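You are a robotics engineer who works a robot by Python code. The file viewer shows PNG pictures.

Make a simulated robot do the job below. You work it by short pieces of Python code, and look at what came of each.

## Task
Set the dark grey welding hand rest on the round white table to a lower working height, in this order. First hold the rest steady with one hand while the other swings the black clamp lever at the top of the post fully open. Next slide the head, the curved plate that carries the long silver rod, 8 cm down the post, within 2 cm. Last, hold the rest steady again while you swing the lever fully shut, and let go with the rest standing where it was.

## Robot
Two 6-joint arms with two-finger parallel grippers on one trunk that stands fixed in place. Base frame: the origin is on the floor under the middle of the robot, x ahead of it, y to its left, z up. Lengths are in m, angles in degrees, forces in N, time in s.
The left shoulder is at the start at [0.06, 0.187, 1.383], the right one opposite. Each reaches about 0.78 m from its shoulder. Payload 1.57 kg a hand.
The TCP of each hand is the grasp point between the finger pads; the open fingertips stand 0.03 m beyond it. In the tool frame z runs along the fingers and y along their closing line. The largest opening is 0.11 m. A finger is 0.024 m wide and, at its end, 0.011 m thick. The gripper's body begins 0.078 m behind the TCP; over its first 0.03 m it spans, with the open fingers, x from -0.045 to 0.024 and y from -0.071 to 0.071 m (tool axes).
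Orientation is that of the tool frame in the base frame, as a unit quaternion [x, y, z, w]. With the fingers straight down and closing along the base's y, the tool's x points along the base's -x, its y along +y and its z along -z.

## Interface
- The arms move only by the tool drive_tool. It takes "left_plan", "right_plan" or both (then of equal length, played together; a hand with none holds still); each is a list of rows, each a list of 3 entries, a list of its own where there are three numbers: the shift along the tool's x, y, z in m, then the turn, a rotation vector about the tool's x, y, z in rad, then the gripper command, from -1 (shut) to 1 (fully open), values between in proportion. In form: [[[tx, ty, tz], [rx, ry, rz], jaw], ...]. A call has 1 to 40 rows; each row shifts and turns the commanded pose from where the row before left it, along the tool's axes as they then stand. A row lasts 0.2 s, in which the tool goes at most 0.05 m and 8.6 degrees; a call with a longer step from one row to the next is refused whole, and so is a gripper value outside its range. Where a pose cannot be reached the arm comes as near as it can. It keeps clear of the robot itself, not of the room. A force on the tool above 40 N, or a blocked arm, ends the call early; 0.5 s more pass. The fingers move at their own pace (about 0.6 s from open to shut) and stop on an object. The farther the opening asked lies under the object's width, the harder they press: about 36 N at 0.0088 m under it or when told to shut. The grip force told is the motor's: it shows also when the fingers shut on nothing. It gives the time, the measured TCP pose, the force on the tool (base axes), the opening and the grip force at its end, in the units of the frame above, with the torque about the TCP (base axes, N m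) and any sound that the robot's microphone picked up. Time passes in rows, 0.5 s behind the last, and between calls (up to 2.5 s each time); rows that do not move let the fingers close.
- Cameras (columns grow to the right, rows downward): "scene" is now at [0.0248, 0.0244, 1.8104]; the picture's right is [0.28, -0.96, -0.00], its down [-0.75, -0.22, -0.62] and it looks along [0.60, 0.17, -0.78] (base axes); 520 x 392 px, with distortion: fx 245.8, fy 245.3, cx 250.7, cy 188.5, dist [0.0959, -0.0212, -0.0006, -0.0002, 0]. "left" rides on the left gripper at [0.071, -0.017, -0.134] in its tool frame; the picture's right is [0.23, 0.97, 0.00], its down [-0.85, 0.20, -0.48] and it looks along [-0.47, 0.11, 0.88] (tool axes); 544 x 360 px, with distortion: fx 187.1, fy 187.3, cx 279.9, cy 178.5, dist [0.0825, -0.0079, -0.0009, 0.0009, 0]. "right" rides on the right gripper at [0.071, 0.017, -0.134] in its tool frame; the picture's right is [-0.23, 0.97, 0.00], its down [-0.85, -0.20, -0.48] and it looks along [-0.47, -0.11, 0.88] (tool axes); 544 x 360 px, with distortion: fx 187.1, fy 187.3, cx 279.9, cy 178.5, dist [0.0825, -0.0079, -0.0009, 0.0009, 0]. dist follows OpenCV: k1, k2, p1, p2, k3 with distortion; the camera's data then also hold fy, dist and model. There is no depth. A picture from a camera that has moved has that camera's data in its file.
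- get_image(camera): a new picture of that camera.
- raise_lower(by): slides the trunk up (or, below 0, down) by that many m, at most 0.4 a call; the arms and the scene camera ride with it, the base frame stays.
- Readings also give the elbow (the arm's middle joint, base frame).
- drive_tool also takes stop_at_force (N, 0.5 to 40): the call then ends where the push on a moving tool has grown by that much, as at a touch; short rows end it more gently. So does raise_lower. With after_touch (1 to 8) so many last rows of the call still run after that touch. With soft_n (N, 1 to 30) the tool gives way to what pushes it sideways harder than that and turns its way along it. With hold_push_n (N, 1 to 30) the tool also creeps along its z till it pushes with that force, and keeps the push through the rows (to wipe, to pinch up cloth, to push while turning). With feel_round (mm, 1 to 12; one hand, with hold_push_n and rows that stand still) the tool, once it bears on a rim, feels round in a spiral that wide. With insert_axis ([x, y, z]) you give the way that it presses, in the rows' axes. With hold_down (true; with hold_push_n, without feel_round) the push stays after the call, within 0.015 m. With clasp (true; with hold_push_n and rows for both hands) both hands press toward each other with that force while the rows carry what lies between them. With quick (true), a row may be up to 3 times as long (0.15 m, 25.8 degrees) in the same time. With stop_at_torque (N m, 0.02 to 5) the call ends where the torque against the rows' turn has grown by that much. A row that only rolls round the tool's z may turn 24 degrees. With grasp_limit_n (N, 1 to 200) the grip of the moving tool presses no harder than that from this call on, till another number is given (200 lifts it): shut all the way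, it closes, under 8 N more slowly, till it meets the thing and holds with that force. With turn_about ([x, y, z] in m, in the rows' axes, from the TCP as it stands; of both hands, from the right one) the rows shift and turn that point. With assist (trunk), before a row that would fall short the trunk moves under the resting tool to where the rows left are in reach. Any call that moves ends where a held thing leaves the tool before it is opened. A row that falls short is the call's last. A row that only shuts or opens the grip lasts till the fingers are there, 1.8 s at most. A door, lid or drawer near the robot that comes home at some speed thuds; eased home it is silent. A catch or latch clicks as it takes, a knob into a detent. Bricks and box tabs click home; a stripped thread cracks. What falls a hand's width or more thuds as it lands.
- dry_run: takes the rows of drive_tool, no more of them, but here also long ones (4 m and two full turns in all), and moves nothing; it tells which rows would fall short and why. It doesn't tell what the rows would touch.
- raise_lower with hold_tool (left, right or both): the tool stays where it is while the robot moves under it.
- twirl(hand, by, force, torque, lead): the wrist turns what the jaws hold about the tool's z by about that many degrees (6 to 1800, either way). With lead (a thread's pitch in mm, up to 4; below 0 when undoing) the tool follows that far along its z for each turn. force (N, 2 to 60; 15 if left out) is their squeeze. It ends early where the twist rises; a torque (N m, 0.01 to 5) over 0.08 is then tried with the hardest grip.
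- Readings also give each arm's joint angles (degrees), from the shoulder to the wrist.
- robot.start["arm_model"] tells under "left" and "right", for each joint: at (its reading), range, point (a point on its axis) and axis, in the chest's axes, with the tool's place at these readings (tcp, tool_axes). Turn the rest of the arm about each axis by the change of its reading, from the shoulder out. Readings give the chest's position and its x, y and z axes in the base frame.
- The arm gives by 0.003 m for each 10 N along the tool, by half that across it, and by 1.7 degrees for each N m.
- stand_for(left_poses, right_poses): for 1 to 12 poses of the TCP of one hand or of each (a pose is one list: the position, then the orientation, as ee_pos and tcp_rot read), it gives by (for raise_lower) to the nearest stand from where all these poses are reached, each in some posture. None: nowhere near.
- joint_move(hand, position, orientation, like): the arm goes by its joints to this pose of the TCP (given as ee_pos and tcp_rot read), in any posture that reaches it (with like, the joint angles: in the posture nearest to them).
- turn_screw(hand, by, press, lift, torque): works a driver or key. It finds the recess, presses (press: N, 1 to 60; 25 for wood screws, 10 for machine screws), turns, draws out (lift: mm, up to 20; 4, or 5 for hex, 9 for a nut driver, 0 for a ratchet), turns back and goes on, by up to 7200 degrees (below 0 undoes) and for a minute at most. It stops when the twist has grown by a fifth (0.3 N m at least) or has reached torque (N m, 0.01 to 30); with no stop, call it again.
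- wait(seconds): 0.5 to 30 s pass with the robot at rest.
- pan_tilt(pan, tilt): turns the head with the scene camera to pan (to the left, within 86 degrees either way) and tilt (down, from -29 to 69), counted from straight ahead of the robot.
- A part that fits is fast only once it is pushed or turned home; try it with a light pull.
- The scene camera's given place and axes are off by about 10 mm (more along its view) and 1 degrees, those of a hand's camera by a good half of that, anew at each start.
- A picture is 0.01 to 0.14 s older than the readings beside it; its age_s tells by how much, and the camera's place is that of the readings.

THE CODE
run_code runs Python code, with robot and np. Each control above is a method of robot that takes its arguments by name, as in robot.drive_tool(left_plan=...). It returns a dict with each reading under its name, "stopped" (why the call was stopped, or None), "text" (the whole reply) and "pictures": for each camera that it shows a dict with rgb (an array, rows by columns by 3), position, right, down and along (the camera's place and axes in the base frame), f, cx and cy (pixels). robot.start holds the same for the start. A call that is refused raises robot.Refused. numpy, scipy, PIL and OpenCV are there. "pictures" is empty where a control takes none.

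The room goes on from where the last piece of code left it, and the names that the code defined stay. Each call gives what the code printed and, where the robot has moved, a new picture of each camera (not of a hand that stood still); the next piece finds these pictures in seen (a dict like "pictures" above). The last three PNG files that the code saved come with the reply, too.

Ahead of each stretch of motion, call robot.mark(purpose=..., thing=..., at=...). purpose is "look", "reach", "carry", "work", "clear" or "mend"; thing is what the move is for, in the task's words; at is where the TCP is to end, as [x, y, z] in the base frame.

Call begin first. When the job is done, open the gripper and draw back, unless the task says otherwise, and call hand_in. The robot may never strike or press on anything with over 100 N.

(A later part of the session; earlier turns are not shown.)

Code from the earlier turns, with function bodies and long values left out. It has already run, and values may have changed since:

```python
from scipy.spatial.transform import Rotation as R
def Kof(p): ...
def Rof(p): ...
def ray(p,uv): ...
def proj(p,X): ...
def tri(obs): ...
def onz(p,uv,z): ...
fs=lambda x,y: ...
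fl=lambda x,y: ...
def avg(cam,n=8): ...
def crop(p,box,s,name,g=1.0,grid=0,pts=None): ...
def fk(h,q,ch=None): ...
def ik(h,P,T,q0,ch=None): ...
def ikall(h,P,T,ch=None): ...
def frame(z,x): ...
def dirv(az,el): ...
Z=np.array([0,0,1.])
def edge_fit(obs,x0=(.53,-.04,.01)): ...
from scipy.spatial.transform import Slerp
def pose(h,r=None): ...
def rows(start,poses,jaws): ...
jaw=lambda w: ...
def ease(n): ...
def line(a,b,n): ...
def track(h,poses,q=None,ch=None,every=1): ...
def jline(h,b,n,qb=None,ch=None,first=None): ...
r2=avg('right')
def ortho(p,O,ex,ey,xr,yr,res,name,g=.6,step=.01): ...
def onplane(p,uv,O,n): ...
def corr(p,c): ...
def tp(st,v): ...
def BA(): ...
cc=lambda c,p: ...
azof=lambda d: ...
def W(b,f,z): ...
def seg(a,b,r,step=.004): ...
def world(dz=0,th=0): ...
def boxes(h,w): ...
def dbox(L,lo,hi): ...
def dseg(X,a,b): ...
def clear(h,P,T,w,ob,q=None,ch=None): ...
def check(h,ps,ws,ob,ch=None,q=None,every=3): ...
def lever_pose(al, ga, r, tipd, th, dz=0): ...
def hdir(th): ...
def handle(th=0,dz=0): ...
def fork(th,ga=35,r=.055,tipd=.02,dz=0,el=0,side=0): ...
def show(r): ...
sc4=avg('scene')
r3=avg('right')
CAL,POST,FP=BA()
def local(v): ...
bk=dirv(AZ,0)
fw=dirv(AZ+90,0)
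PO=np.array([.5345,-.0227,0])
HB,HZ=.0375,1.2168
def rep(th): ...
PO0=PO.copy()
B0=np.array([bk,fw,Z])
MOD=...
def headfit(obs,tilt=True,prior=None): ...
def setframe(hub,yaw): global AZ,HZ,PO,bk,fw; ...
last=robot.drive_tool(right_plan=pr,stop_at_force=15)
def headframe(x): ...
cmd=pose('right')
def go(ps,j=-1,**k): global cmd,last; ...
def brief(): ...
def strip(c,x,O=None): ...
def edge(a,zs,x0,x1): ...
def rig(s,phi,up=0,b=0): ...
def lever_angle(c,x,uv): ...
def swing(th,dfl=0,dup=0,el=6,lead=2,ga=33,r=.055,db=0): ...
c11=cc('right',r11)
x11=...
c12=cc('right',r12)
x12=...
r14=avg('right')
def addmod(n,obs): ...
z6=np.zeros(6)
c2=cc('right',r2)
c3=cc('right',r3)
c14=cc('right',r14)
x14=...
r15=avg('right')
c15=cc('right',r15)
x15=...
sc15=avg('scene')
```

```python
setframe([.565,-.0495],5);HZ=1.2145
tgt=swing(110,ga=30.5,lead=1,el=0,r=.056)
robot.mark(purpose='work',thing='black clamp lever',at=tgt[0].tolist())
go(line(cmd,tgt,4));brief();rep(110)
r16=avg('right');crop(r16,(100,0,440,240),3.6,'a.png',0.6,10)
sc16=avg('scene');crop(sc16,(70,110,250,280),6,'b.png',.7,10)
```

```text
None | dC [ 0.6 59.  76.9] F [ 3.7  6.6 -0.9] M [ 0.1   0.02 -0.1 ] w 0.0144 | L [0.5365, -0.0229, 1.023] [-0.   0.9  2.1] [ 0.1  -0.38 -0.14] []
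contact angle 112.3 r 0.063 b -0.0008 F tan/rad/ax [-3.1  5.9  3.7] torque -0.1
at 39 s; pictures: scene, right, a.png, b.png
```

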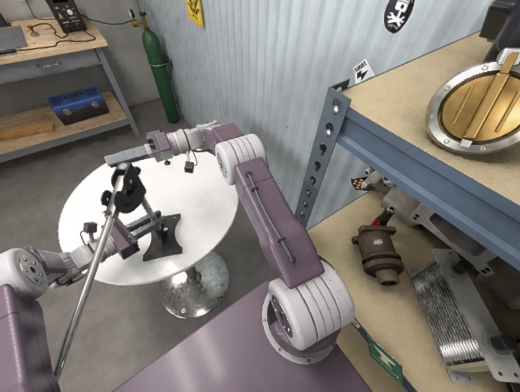

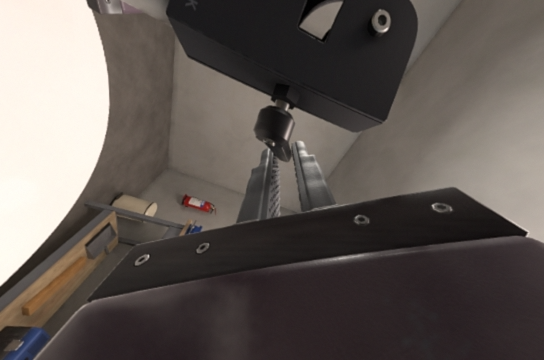

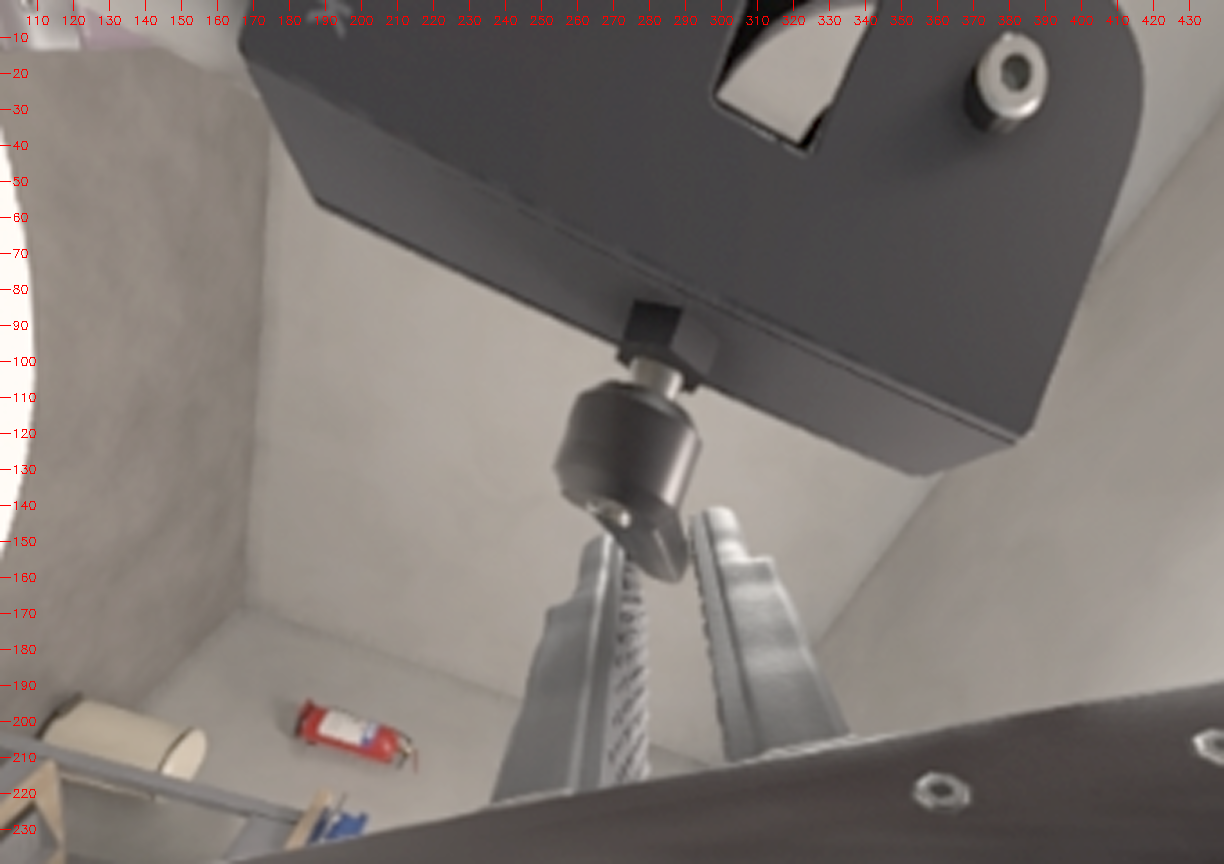

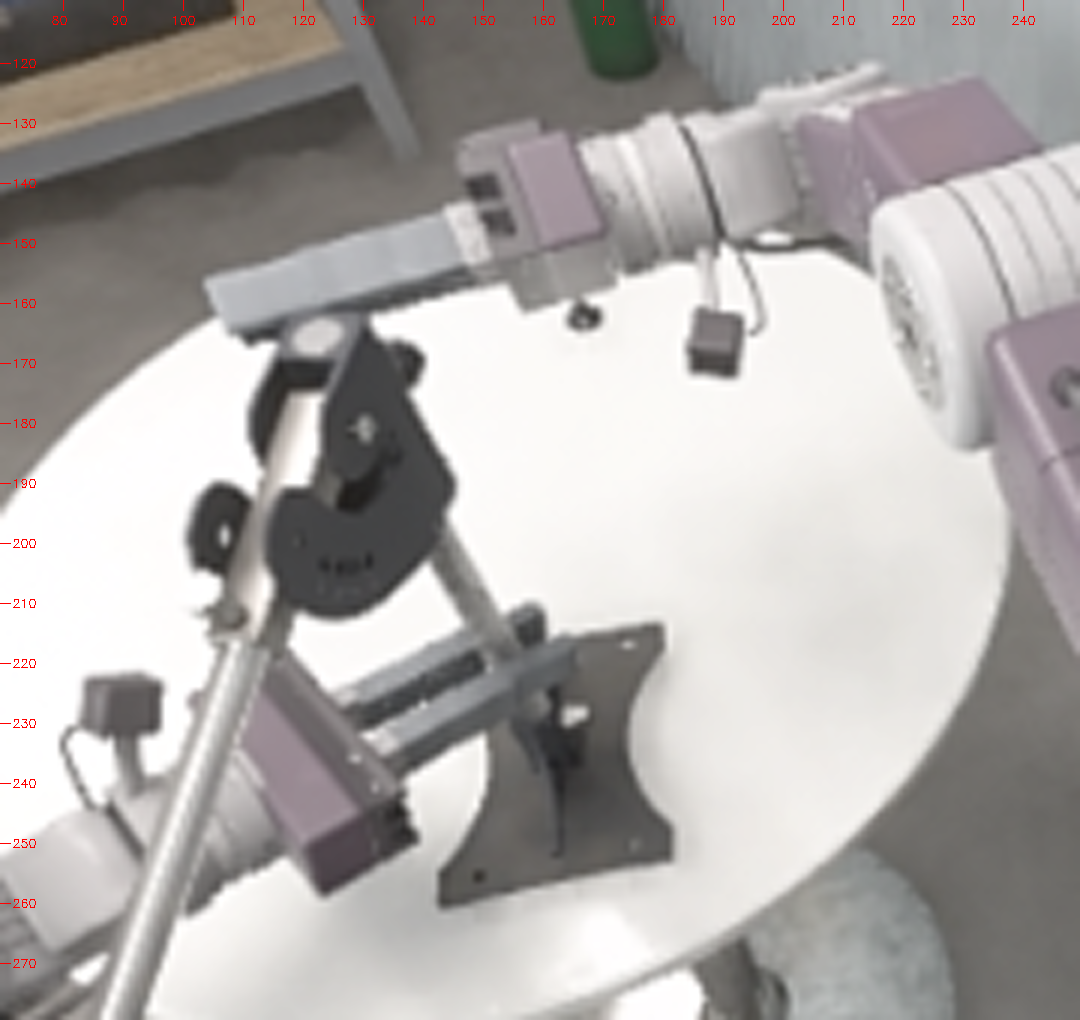

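```python
from scipy.interpolate import PchipInterpolator
c16=cc('right',r16);x16=headfit([(c16,n,uv) for n,uv in dict(screw=(268.5,142),slot_t=(324.5,43),slot_b=(297,27.5),bolt=(381,20.5),bnb=(166,10),bfb=(187.5,56.5),bnt=(384,121.5),bft=(355.5,132)).items()])
print(lever_angle(c16,x16,(285.5,157)))
O,Rm=headframe(x16);setframe(O,x16[3]);HZ=O[2]
def spline(wps,n,ts=None):
    Pn=np.array([w[0] for w in wps])
    if ts is None: ts=np.r_[0,np.cumsum(np.linalg.norm(np.diff(Pn,axis=0),axis=1))]
    ts=np.array(ts,float)/ts[-1]
    f=PchipInterpolator(ts,Pn);sl=Slerp(ts,R.from_matrix([w[1] for w in wps]))
    return [(f(min(s,1)),sl(min(s,1)).as_matrix()) for s in ease(n)]
Popen,Topen=pose('right');print(Popen,cmd[0],np.degrees(R.from_matrix(cmd[1].T@Topen).as_rotvec()))
zt=dirv(76,0);Tp=frame(zt,np.cross(Z,zt))
Pp=W(-.028,-.0135,0)-.013*zt
wps=[(Popen,Topen),(Popen-.034*Topen[:,2]-.004*Topen[:,0],Topen),(Popen-.042*Topen[:,2]+[-.008,0,.05],Slerp([0,1],R.from_matrix([Topen,Tp]))(.6).as_matrix()),((Pp+Popen*[1,1,0])/2+[0,-.025,1.305],Tp),(Pp+1.297*Z,Tp)]
ps=spline(wps,14);ws=[.032]*5+[0.0]*9
ob=world(HZ-1.2168);ob['handle']=handle(110)
_=check('right',ps,[.032]*6+[.02,.01]+[0]*6,ob,every=2)
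print(clear('right',Pp+1.2*Z,Tp,0,world(-.085)))
ql=last['left_joint angles'];print(clear('left',*pose('left'),.018,world(),ql,np.array(last['chest position'])),clear('left',*pose('left'),.018,world(-.085),ql,np.array(last['chest position'])))
```

```text
dx,dy,dz [-0.0003 -0.001  -0.0012] yaw 5.9 tilt [-0.1 -0.5] res 1.6 hub [ 0.5639 -0.0466  1.2159]
(np.float64(110.5), array([-0.4,  1.1]), array([-0.    ,  0.0555,  0.0219]))
[ 0.5982 -0.0222  1.2383] [ 0.5951 -0.0271  1.2337] [-0.4347  0.2491  0.3478]
0 [ 0.5981 -0.0324  1.2384] [ 10  67   0  53  89  92 -67] 0.0 elb [ 0.336 -0.234  1.336] wr [ 0.566 -0.273  1.238]
2 [ 0.5972 -0.0545  1.2401] [ 12  68   0  51  88  94 -66] 0.0 elb [ 0.335 -0.246  1.332] wr [ 0.565 -0.295  1.239]
4 [ 0.5931 -0.0616  1.2602] [ 13  63   0  58  89  94 -57] 0.0 elb [ 0.326 -0.248  1.357] wr [ 0.553 -0.301  1.258]
6 [ 0.5819 -0.0634  1.2913] [ 14  54   0  68  89  92 -45] 0.0 elb [ 0.308 -0.247  1.395] wr [ 0.532 -0.301  1.289]
8 [ 0.5533 -0.0526  1.3047] [ 13  45   0  83  90  90 -40] 0.0 elb [ 0.283 -0.239  1.434] wr [ 0.495 -0.289  1.304]
10 [ 0.5279 -0.0423  1.3043] [ 13  40   0  93  91  89 -43] 0.0 elb [ 0.268 -0.233  1.453] wr [ 0.469 -0.278  1.304]
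12 [ 0.5078 -0.0333  1.3   ] [ 12  37   0 100  91  89 -48] 0.0 elb [ 0.259 -0.229  1.463] wr [ 0.449 -0.269  1.3  ]
13 [ 0.5006 -0.03    1.297 ] [ 12  37   0 103  92  89 -49] 0.0 elb [ 0.256 -0.227  1.466] wr [ 0.442 -0.266  1.297]
{'post': (0.0126, 'tip-', 11), 'socket': (0.2122, 'body', 0), 'rod': (0.0696, 'tip-', 13), 'head': (0.0136, 'fin-', 13), 'hub': (0.0208, 'fin+', 0), 'rack': (0.0325, 'upper', 6), 'handle': (0.0072, 'tip+', 0)}
{'post': (np.float64(0.010062623536708072), 'tip+'), 'socket': (np.float64(0.17099702826432298), 'body'), 'rod': (np.float64(0.060864501561491126), 'tip-'), 'head': (np.float64(0.003999999999999903), 'tip-'), 'hub': (np.float64(0.05471197538365383), 'fin-'), 'rack': (np.float64(0.20594046219705975), 'cam')}
{'post': (np.float64(-0.002536049794237016), 'tip+'), 'socket': (np.float64(0.01756700963244635), 'tip+'), 'rod': (np.float64(0.03810385785070482), 'upper'), 'head': (np.float64(0.06192203769561677), 'cam'), 'hub': (np.float64(0.12417621928397524), 'cam'), 'rack': (np.float64(0.3956652047337095), 'tip+')} {'post': (np.float64(-0.002536049794237016), 'tip+'), 'socket': (np.float64(0.01756700963244635), 'tip+'), 'rod': (np.float64(0.05671495192119381), 'cam'), 'head': (np.float64(0.031693024667188034), 'fin+'), 'hub': (np.float64(0.08783923087213513), 'tip-'), 'rack': (np.float64(0.3956652047337095), 'tip+')}
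at 39 s; pictures: none, as the robot has not moved
```

```python
off=(cmd[0]-Popen)/2
ps2=[(p-off*min(1,(i+1)/4),t) for i,(p,t) in enumerate(ps)]
pr=[[[0,0,0],[0,0,0],jaw(.036)]]+rows((Popen,Topen),ps2,[jaw(.036)]*5+[-1]*9)
robot.mark(purpose='reach',thing='head (curved plate that carries the rod)',at=ps[-1][0].tolist())
last=robot.drive_tool(right_plan=pr);show(last);cmd=pose('right');print(ps[-1][0])
r17=avg('right');sc17=avg('scene');crop(sc17,(70,110,250,280),6,'b.png',.7,10);crop(r17,(0,0,340,260),3.6,'a.png',0.6,10)
```

```text
stopped None clock 43.4
left ee_pos=[0.5378, -0.0229, 1.0217] tcp_rot=[0.602, -0.487, 0.491, 0.399] ft_force=[4.3, 1.1, -1.4] moment=[-0.11, -0.21, 0.0] opening=0.0176 grip_force=36.1 joint angles=[3.1, 77.8, 0.0, 76.5, 93.0, 75.9, 26.2]
right ee_pos=[0.499, -0.029, 1.2963] tcp_rot=[0.089, 0.704, 0.699, 0.085] ft_force=[-0.2, -0.5, -0.5] moment=[-0.01, 0.01, -0.02] opening=0.0002 grip_force=0.0 joint angles=[11.6, 35.9, 0.0, 103.2, 91.7, 88.1, -49.0]
[0.0033, 0.002, 1.2556] ["right joints allow a turn about the tool's z of: [220.0, -120.0]", 'stops so far: 1']
[ 0.5006 -0.03    1.297 ]
at 43 s; pictures: scene, right, left, b.png, a.png
```

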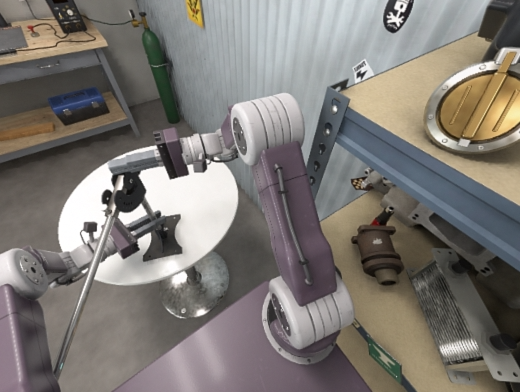

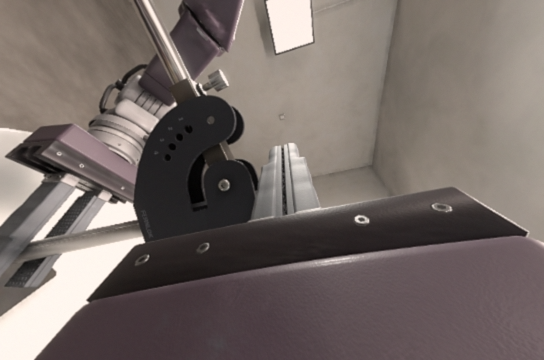

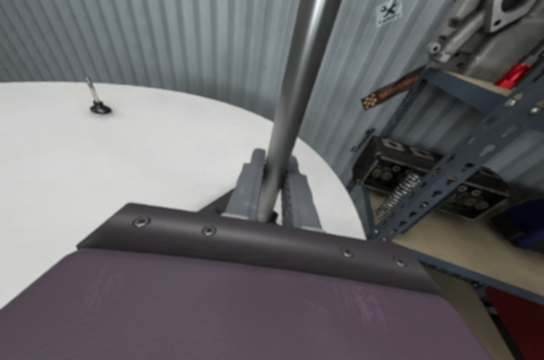

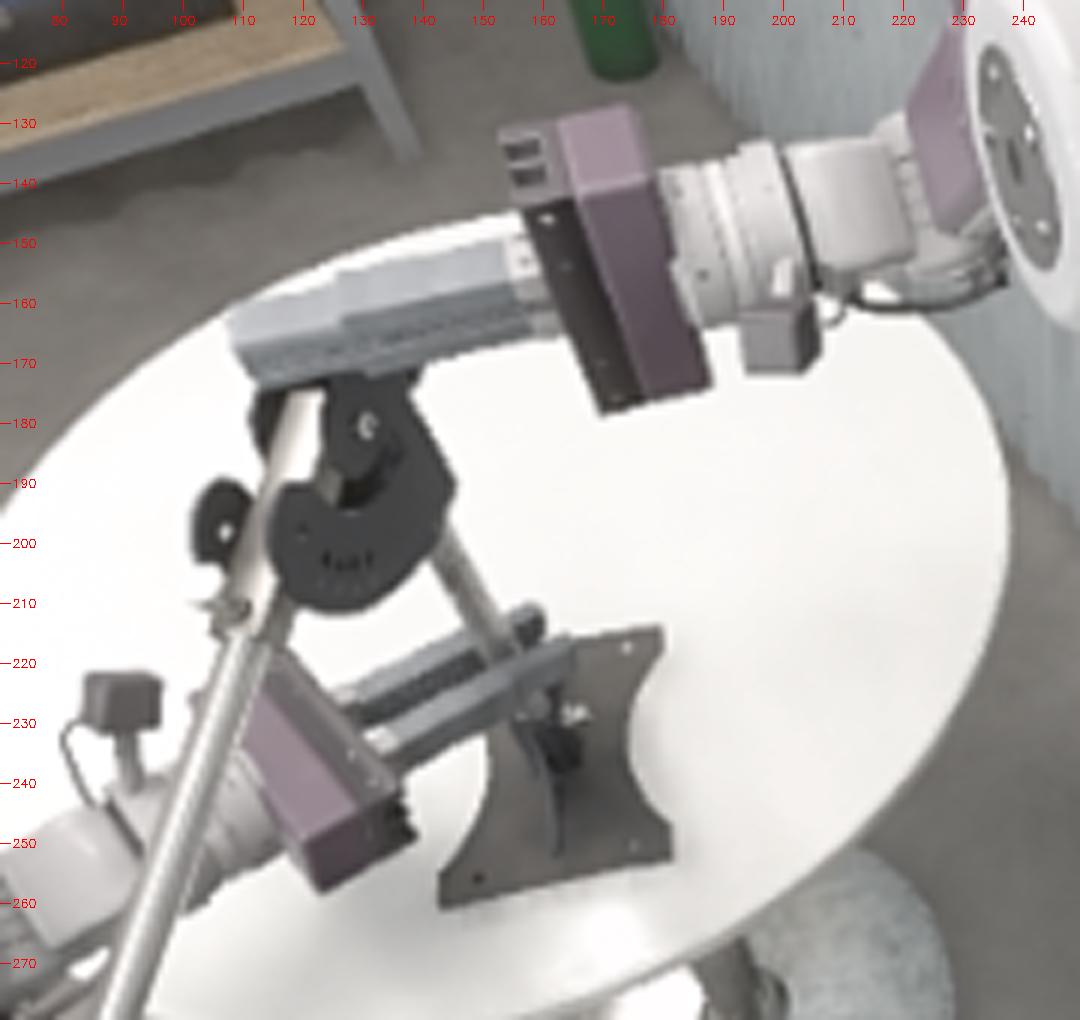

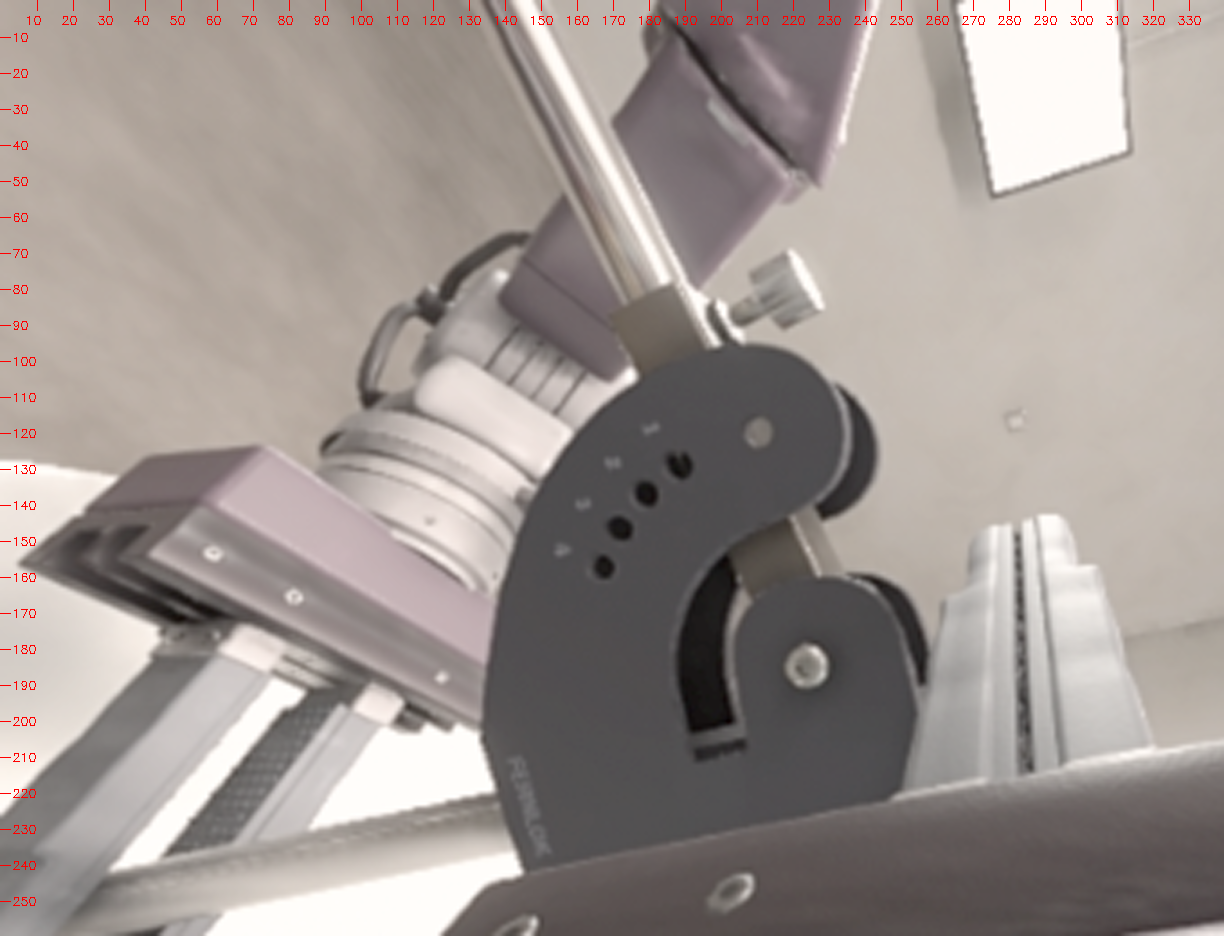

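```python
c17=cc('right',r17);x17=headfit([(c17,n,uv) for n,uv in dict(slot_t=(207,208),slot_b=(192.5,211.5),bolt=(223.3,184.5),h0=(210.3,119.5),h1=(188.5,128.5),h2=(179.2,136.7),h3=(171.8,146.3),h4=(167.3,157)).items()],tilt=False)
O,Rm=headframe(x17);setframe(O,x17[3]);HZ=O[2]
P,T=pose('right')
for v in ([.012,0,.03],[-.012,0,.03],[.012,0,0],[-.012,0,0]): print(np.array([bk,fw,Z])@(P+T@v-PO))
print('post in tool',T.T@(W(0,0,1.27)-P))
```

```text
dx,dy,dz [ 0.0023 -0.0001 -0.0047] yaw 7.4 tilt [ 0. -0.] res 1.2 hub [ 0.5671 -0.0449  1.2121]
[-0.0492 -0.0039  1.2961]
[-0.027  0.005  1.296]
[-0.038  -0.0318  1.2964]
[-0.0158 -0.0228  1.2962]
post in tool [-0.0353 -0.026   0.0155]
at 43 s; pictures: none, as the robot has not moved
```

```python
Pxy=(P+.003*T[:,2]-.003*T[:,0])*[1,1,0]
Tq=frame(dirv(azof(T[:,2]),0),dirv(azof(T[:,2])+90,0))
ps=[(Pxy+1.289*Z,Tq)]+[(Pxy+z*Z,Tq) for z in np.linspace(1.283,1.200,17)]
robot.mark(purpose='work',thing='head (curved plate that carries the rod)',at=ps[-1][0].tolist())
go(ps,stop_at_force=28);show(last)
r18=avg('right');sc18=avg('scene');l18=avg('left');crop(sc18,(70,110,250,280),6,'b.png',.7,10);crop(r18,(0,0,380,260),3.3,'a.png',0.6,10)
```

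```text
stopped None clock 47.7
left ee_pos=[0.5377, -0.0228, 1.0217] tcp_rot=[0.603, -0.487, 0.491, 0.398] ft_force=[3.0, 1.8, -1.3] moment=[0.03, 0.07, -0.15] opening=0.0176 grip_force=36.6 joint angles=[3.1, 77.5, 0.0, 76.9, 93.0, 75.7, 26.1]
right ee_pos=[0.5044, -0.0262, 1.2008] tcp_rot=[0.086, 0.701, 0.703, 0.084] ft_force=[0.1, 0.2, -0.3] moment=[0.0, 0.0, 0.0] opening=0.0002 grip_force=0.2 joint angles=[11.1, 51.0, 0.0, 101.6, 92.6, 88.9, -62.5]
[0.0035, 0.0019, 1.2556] ["right joints allow a turn about the tool's z of: [230.0, -110.0]", 'stops so far: 1']
at 48 s; pictures: scene, right, b.png, a.png
```

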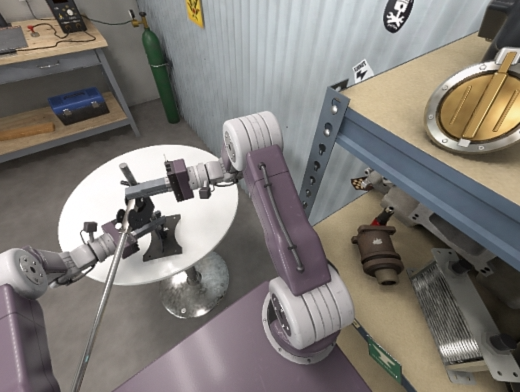

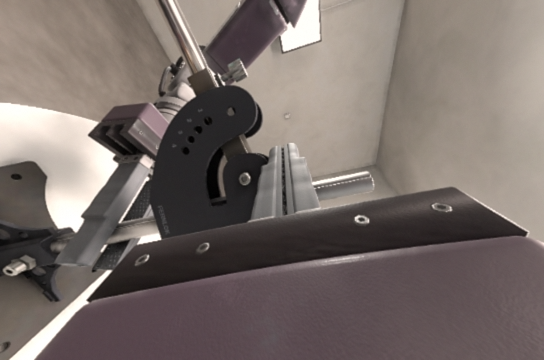

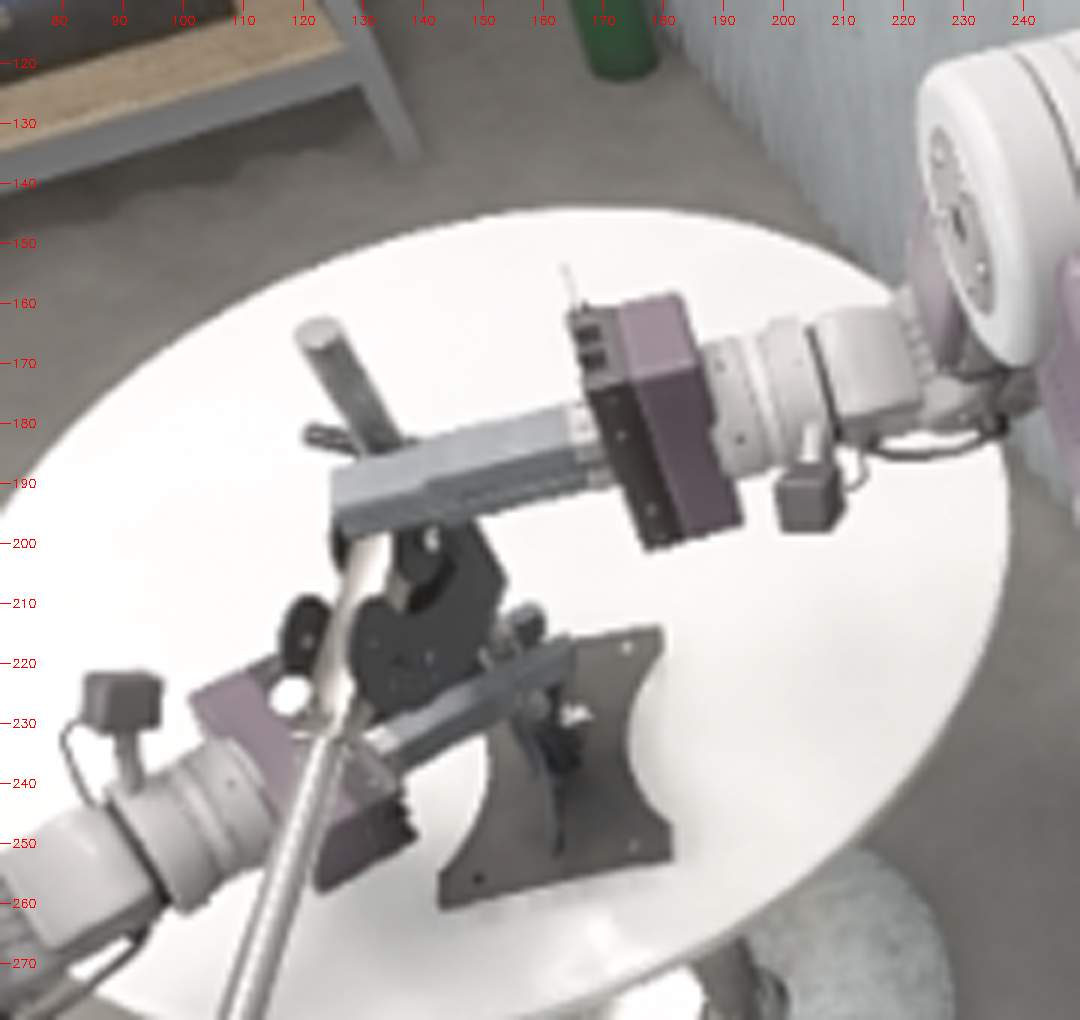

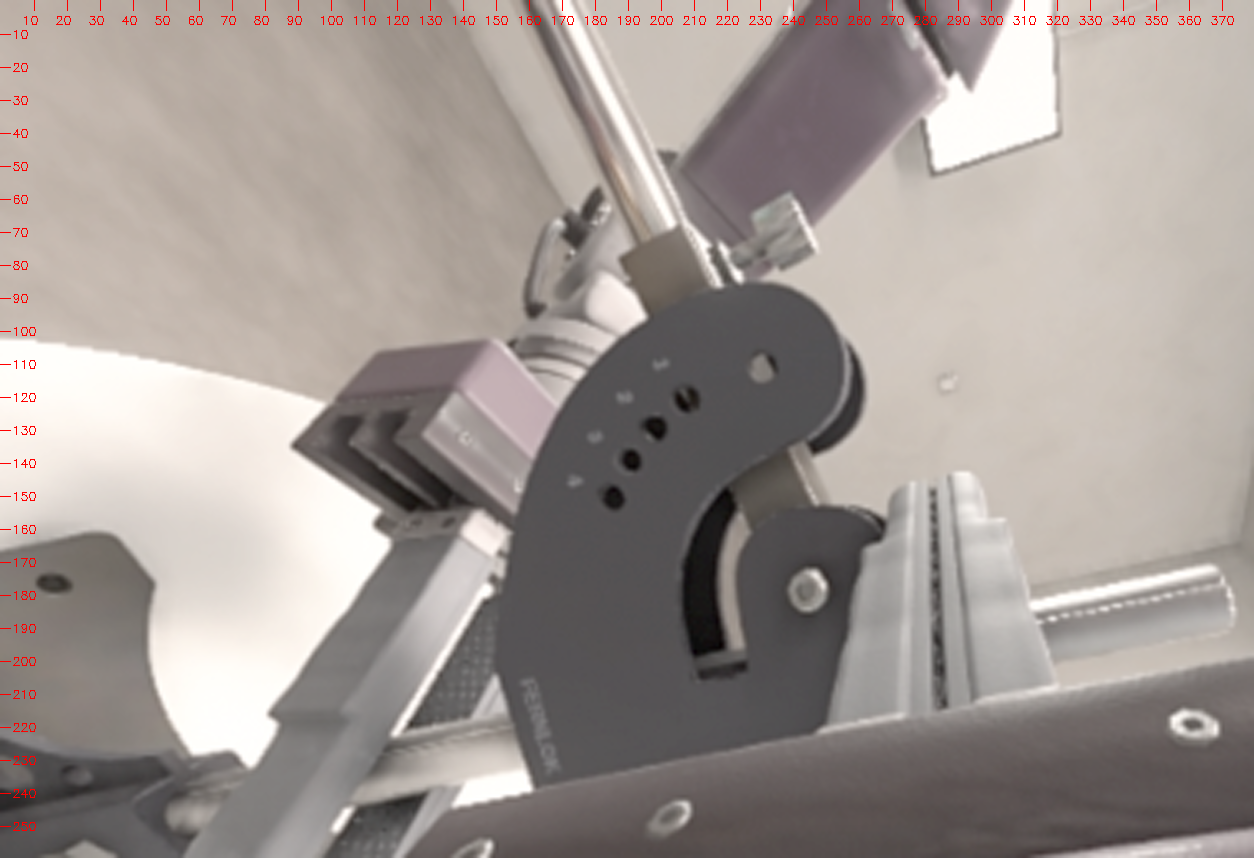

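```python
c18=cc('right',r18);x18=headfit([(c18,n,uv) for n,uv in dict(slot_t=(226,202.5),slot_b=(210.5,205.7),bolt=(244.7,178.5),h0=(230.8,111),h1=(207.8,120.5),h2=(198.2,129.3),h3=(190.7,139.2),h4=(185.5,150.3)).items()],tilt=False)
O,Rm=headframe(x18);setframe(O,x18[3]);HZ=O[2]
d=PO-c18['position']*[1,1,0];d/=np.linalg.norm(d)
print('post top',onplane(c18,(368.5,171),PO,d),onplane(c18,(371.5,191),PO,d))
s18=cc('scene',sc18);s4=cc('scene',sc4)
print('bolt pred before/after',proj(s4,FP['bolt']),proj(s18,O+Rm@(MOD['bolt']-[HB,0,1.2168])))
for t in (90,100,110): print(t,proj(s18,O+.068*hdir(t)))
print('post top pred',proj(s18,W(0,0,1.27)))
for n,uv in dict(cA=(181.7,253.5),cB=(142.3,261.3),cC=(180,213.7),hB=(149.3,255.8),hC=(174,217.3)).items(): print(n,onz(s18,uv,.919)-FP[n])
crop(sc4,(70,110,250,280),6,'b.png',.7,10);crop(l18,(170,0,420,220),4.5,'a.png',.6,10)
```

```text
dx,dy,dz [ 0.003   0.0008 -0.0817] yaw 8.1 tilt [0. 0.] res 0.7 hub [ 0.5681 -0.0436  1.1351]
post top [ 0.5318 -0.0155  1.2697] [ 0.5434 -0.0285  1.268 ]
bolt pred before/after [[127.1541 180.19  ]] [[140.5624 199.6622]]
90 [[120.7364 187.3592]]
100 [[119.3894 184.7303]]
110 [[118.8085 182.1329]]
post top pred [[120.8869 164.0411]]
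cA [ 0.0016 -0.0134 -0.    ]
cB [-0.0099 -0.0078  0.0011]
cC [0.0138 0.0053 0.0006]
hB [-0.0041 -0.0076 -0.0009]
hC [ 0.0113  0.0049 -0.001 ]
at 48 s; pictures: b.png, a.png
```

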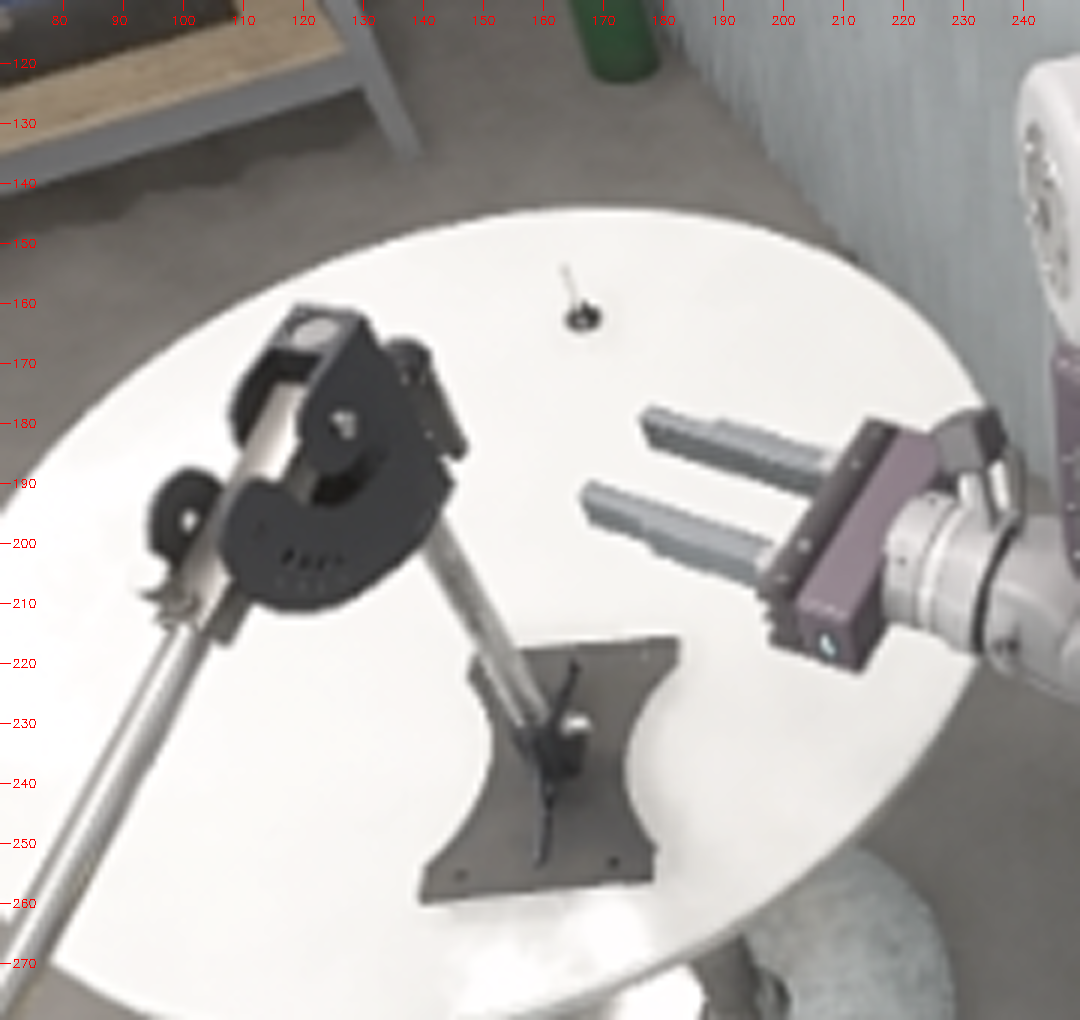

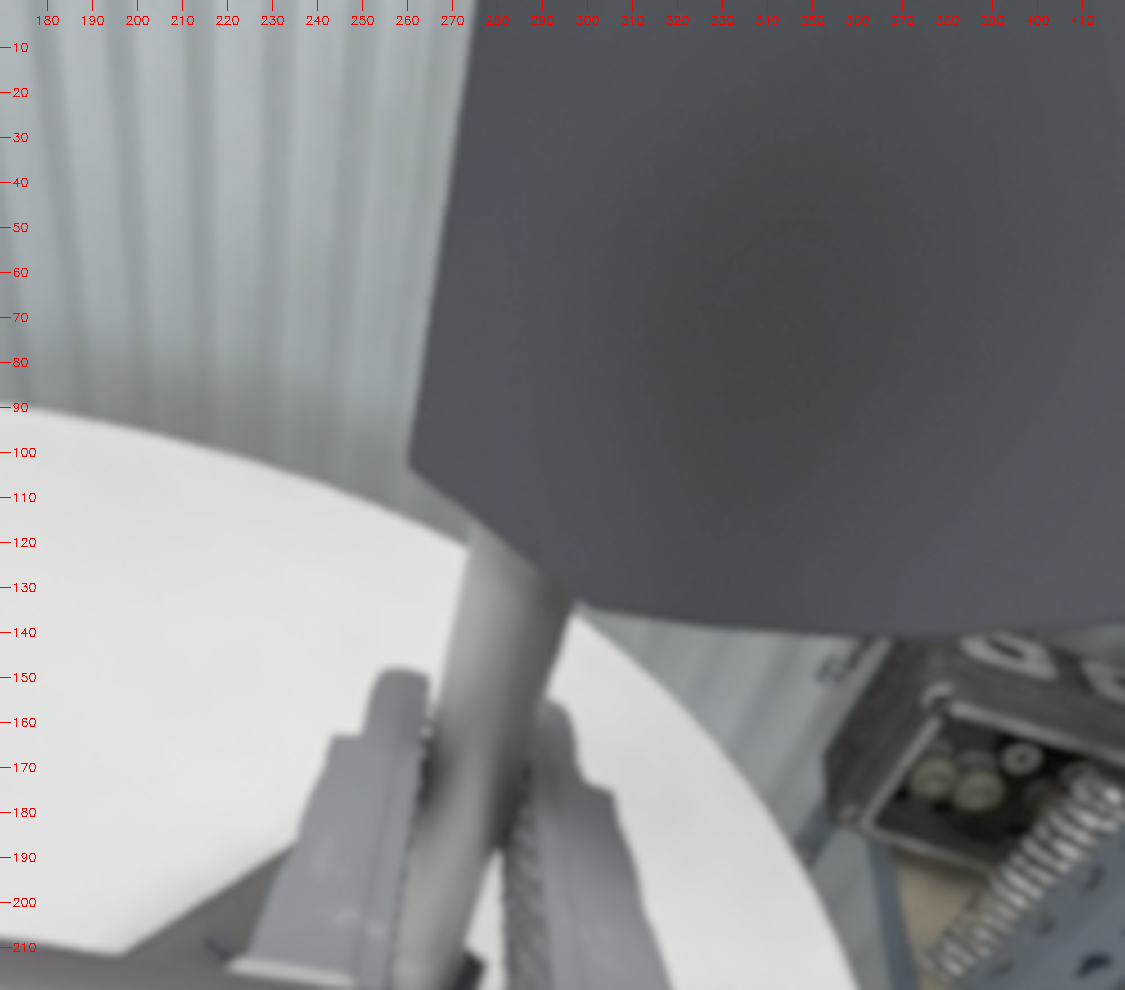

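```python
setframe([.5678,-.044],7.7);HZ=1.1352;TIPD=.018
GA=27.5
Gc=swing(110,ga=GA,lead=0,el=0,r=.056)
P,T=pose('right');zg=Gc[1][:,2];xg=Gc[1][:,0]
sl=Slerp([0,1],R.from_matrix([T,Gc[1]]))
pre=(Gc[0]-.032*zg,Gc[1])
wps=[(P,T),(P-.02*T[:,2]+.01*Z,T),(P-.046*T[:,2]+[.018,0,.012],sl(.25).as_matrix()),(np.array([.555,-.078,1.203]),sl(.6).as_matrix()),(pre[0]-.013*zg+[0,0,.02],sl(.92).as_matrix()),pre]
ps=spline(wps,13)
_HZ=HZ;HZ=1.2168;ob=world(_HZ-1.2168);HZ=_HZ;ob['handle']=handle(110)
Pl,Tl=pose('left');ob['lfin']=np.vstack([seg(Pl+Tl@[0,s*.016,-.07],Pl+Tl@[0,s*.016,.02],.013) for s in (-1,1)])
ws=[0]*5+[.034]*8
_=check('right',ps,ws,ob,every=2)
del ob['handle']
_=check('right',[swing(t,ga=GA,lead=0,el=0,r=.056) for t in range(110,-1,-10)]+[swing(0,-.02,ga=GA,lead=0,el=-5,r=.056)],.014,ob,q=_[-1],every=2)
```

```text
0 [ 0.5014 -0.0329  1.2054] [ 12  51   0 101  91  89 -62] 0.0 elb [ 0.298 -0.237  1.41 ] wr [ 0.443 -0.269  1.205]
2 [ 0.5011 -0.0539  1.2116] [ 15  51   0  99  89  91 -62] 0.0 elb [ 0.295 -0.25   1.411] wr [ 0.445 -0.29   1.211]
4 [ 0.5182 -0.0733  1.2121] [ 17  54   0  90  86  93 -67] 0.0 elb [ 0.302 -0.26   1.395] wr [ 0.467 -0.311  1.21 ]
6 [ 0.5512 -0.0779  1.2044] [ 16  62   0  75  86  94 -68] 0.0 elb [ 0.318 -0.261  1.362] wr [ 0.506 -0.317  1.202]
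8 [ 0.5789 -0.0721  1.189 ] [ 15  70   0  60  87  94 -70] 0.0 elb [ 0.332 -0.257  1.323] wr [ 0.539 -0.312  1.188]
10 [ 0.5902 -0.0611  1.17  ] [ 13  76   0  51  87  94 -73] 0.0 elb [ 0.339 -0.251  1.294] wr [ 0.554 -0.301  1.17 ]
12 [ 0.5914 -0.0508  1.1544] [ 12  78   0  49  88  93 -76] 0.0 elb [ 0.341 -0.246  1.281] wr [ 0.556 -0.291  1.154]
{'post': (0.0091, 'tip-', 2), 'socket': (0.1446, 'fin-', 12), 'rod': (0.0629, 'tip-', 0), 'head': (0.0059, 'tip-', 5), 'hub': (0.0151, 'tip+', 12), 'rack': (0.0217, 'upper', 4), 'handle': (0.0087, 'tip-', 11), 'lfin': (0.1005, 'fin-', 12)}
0 [ 0.596  -0.0191  1.1544] [  8  78   0  50  90  90 -76] 0.0 elb [ 0.345 -0.228  1.283] wr [ 0.561 -0.26   1.154]
2 [ 0.598  -0.0164  1.1352] [  8  82   0  46  90  90 -38] 0.0 elb [ 0.346 -0.226  1.263] wr [ 0.563 -0.257  1.135]
4 [ 0.596  -0.0191  1.116 ] [ 8 85  0 43 90 90  0] 0.0 elb [ 0.346 -0.228  1.246] wr [ 0.561 -0.26   1.116]
6 [ 0.5903 -0.027   1.0992] [ 9 87  0 43 89 91 21] 0.0 elb [ 0.344 -0.233  1.236] wr [ 0.555 -0.267  1.099]
8 [ 0.5816 -0.0391  1.0867] [11 88  0 45 88 92 32] 0.0 elb [ 0.343 -0.24   1.232] wr [ 0.547 -0.28   1.087]
10 [ 0.5709 -0.0539  1.0801] [13 87  0 48 87 93 40] 0.0 elb [ 0.341 -0.25   1.236] wr [ 0.536 -0.294  1.08 ]
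12 [ 0.5535 -0.078   1.0808] [16 80  0 59 81 91 40] 0.0 elb [ 0.337 -0.265  1.271] wr [ 0.519 -0.318  1.102]
{'post': (0.0072, 'tip-', 11), 'socket': (0.0756, 'tip-', 11), 'rod': (0.1174, 'tip+', 0), 'head': (0.004, 'tip-', 10), 'hub': (0.0059, 'fin-', 2), 'rack': (0.0253, 'upper', 12), 'lfin': (0.032, 'tip-', 10)}
at 48 s; pictures: none, as the robot has not moved
```

```python
robot.mark(purpose='reach',thing='black clamp lever',at=Gc[0].tolist())
cmd=pose('right')
go(ps,[-1]*7+[jaw(.034)]*6);show(last);print(cmd[0])
r19=avg('right');sc19=avg('scene');c19=cc('right',r19)
C=W(HB,0,HZ)
crop(c19,(120,0,440,230),3.8,'a.png',0.6,10,pts=[C+r*hdir(110) for r in (0,.03,.056,.067)]+[C+.0052*bk])
```

```text
stopped None clock 50.9
left ee_pos=[0.5377, -0.0228, 1.0217] tcp_rot=[0.604, -0.486, 0.492, 0.397] ft_force=[4.3, 1.1, -1.8] moment=[0.11, -0.03, 0.02] opening=0.0176 grip_force=35.9 joint angles=[3.0, 77.3, 0.0, 77.3, 93.2, 75.5, 25.8]
right ee_pos=[0.5893, -0.0521, 1.1541] tcp_rot=[-0.18, 0.685, 0.649, 0.278] ft_force=[0.0, -0.1, 0.1] moment=[-0.01, 0.01, 0.02] opening=0.0337 grip_force=0.1 joint angles=[12.1, 76.6, 0.0, 52.5, 87.6, 92.8, -77.3]
[0.0038, -0.0001, 1.2552] ["right joints allow a turn about the tool's z of: [250.0, -90.0]", 'stops so far: 1']
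[ 0.5914 -0.0508  1.1544]
at 51 s; pictures: scene, right, a.png
```

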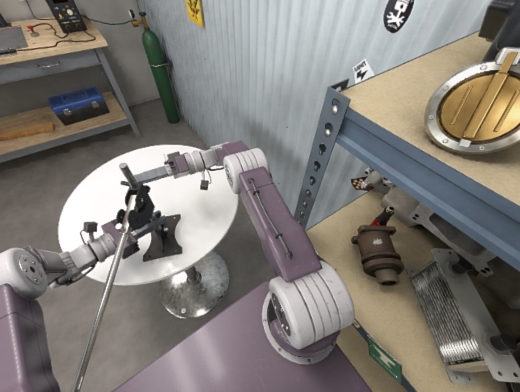

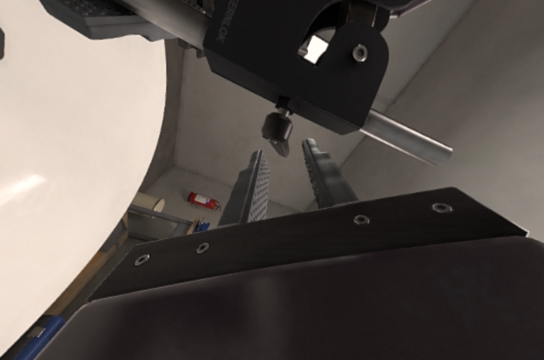

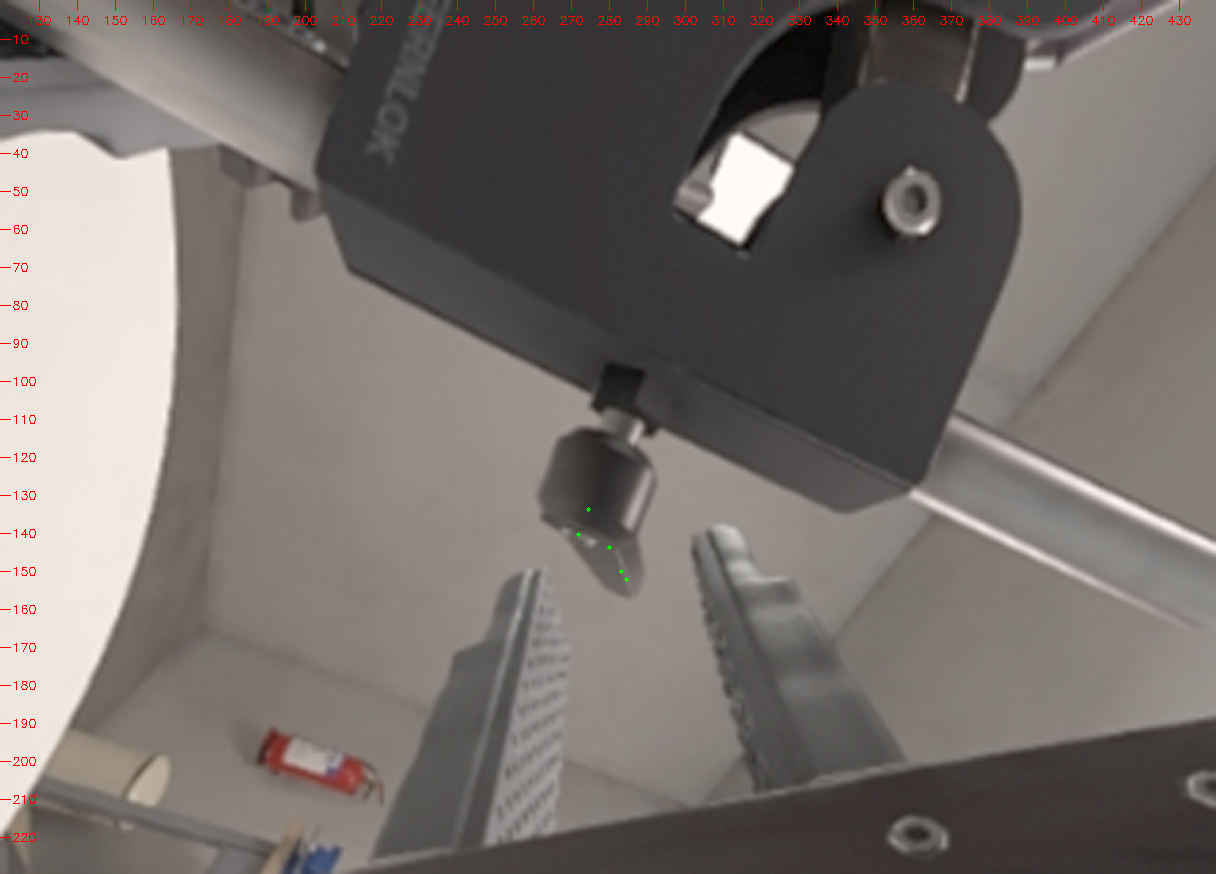

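```python
x19=headfit([(c19,n,uv) for n,uv in dict(screw=(272,141.3),slot_t=(316,67),slot_b=(296.5,56.5),bolt=(360,52.7),bnb=(203,45),bfb=(211.5,70.5),bnt=(361,128),bft=(342,135)).items()],tilt=False)
cmd=((cmd[0]+pose('right')[0])/2,cmd[1])
go(line(cmd,Gc,4)+[Gc],[jaw(.03)]*2+[jaw(.026)]*2+[-1],grasp_limit_n=16);brief();rep(110)
if .011<last['right_opening']<.018:
    ths=np.r_[np.linspace(107,74,11),np.linspace(70,55,4)]
    ps=[swing(t,0,.001,ga=GA,lead=0,el=0,r=.056) for t in ths]
    robot.mark(purpose='work',thing='black clamp lever',at=ps[-1][0].tolist())
    go(ps);brief();rep(55)
r20=avg('right');c20=cc('right',r20);crop(r20,(40,0,340,220),4.2,'a.png',0.6,10)
```

```text
dx,dy,dz [ 0.0021 -0.0021 -0.0815] yaw 7.5 tilt [ 0. -0.] res 1.6 hub [ 0.5669 -0.0469  1.1353]
None | dC [ 3.  58.6 -7.7] F [ 0.1 -0.8 -2. ] M [0.07 0.   0.01] w 0.0155 | L [0.5377, -0.0229, 1.0217] [ 1.6  1.8 -3. ] [ 0.06 -0.02  0.  ] []
contact angle 109.7 r 0.0551 b 0.0025 F tan/rad/ax [-1.6 -1.4  0.1] torque 0.02
None | dC [  0.4  53.4 -59.5] F [-1.3  2.3 -0.1] M [ 0.14 -0.12 -0.38] w 0.0155 | L [0.5369, -0.0224, 1.022] [ 1.4  2.5 -4.7] [ 0.09  0.09 -0.08] []
contact angle 54.6 r 0.0573 b -0.0 F tan/rad/ax [ 1.2  1.9 -1.3] torque 0.21
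at 57 s; pictures: scene, right, a.png
```

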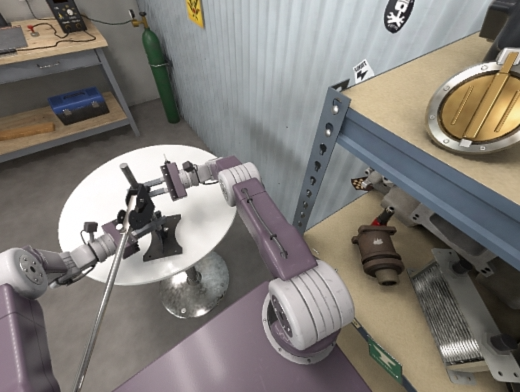

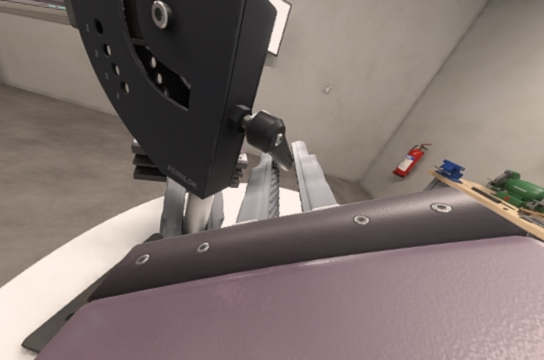

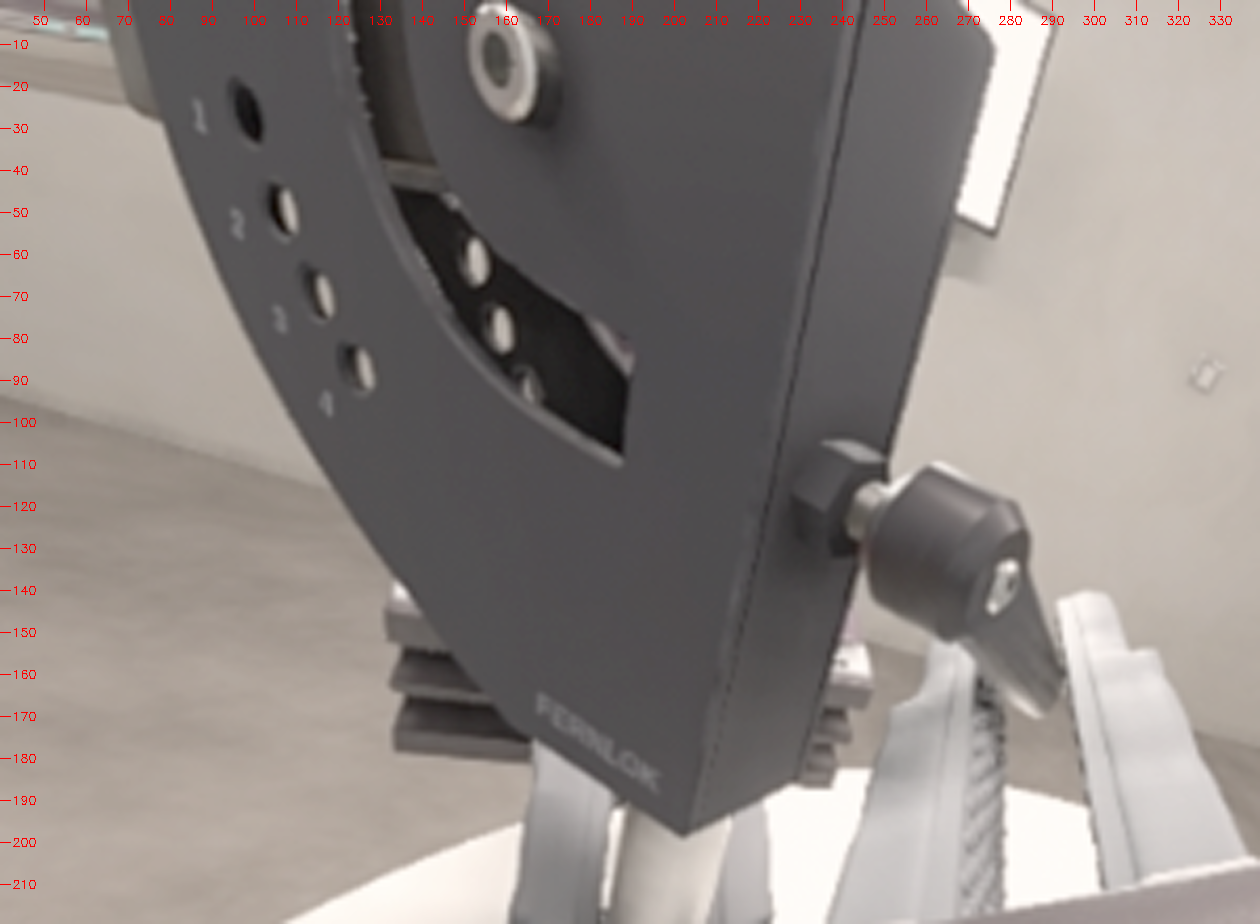

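```python
x20=headfit([(c20,n,uv) for n,uv in dict(screw=(278.7,139),slot_t=(190.5,80.5),slot_b=(187.7,110.5),bolt=(159,14.5),h1=(98,26.5),h2=(106.3,49.3),h3=(114.8,69.3),h4=(124.3,87),bnb=(203,198),bfb=(229,185)).items()])
a=lever_angle(c20,x20,(287,164.5));print(a)
O,Rm=headframe(x20);P,T=pose('right');print([T.T@(O+Rm@np.array([0,np.sin(np.radians(a[0])),-np.cos(np.radians(a[0]))])*r-P) for r in (.056,.067)])
```

```text
dx,dy,dz [ 0.0021 -0.0022 -0.0811] yaw 7.6 tilt [-0.   0.3] res 2.1 hub [ 0.567  -0.0469  1.1356]
(np.float64(57.8), array([-0., -0.]), array([-0.    ,  0.0559, -0.0352]))
[array([0.003 , 0.0019, 0.0156]), array([-0.0042,  0.0021,  0.0239])]
at 57 s; pictures: none, as the robot has not moved
```

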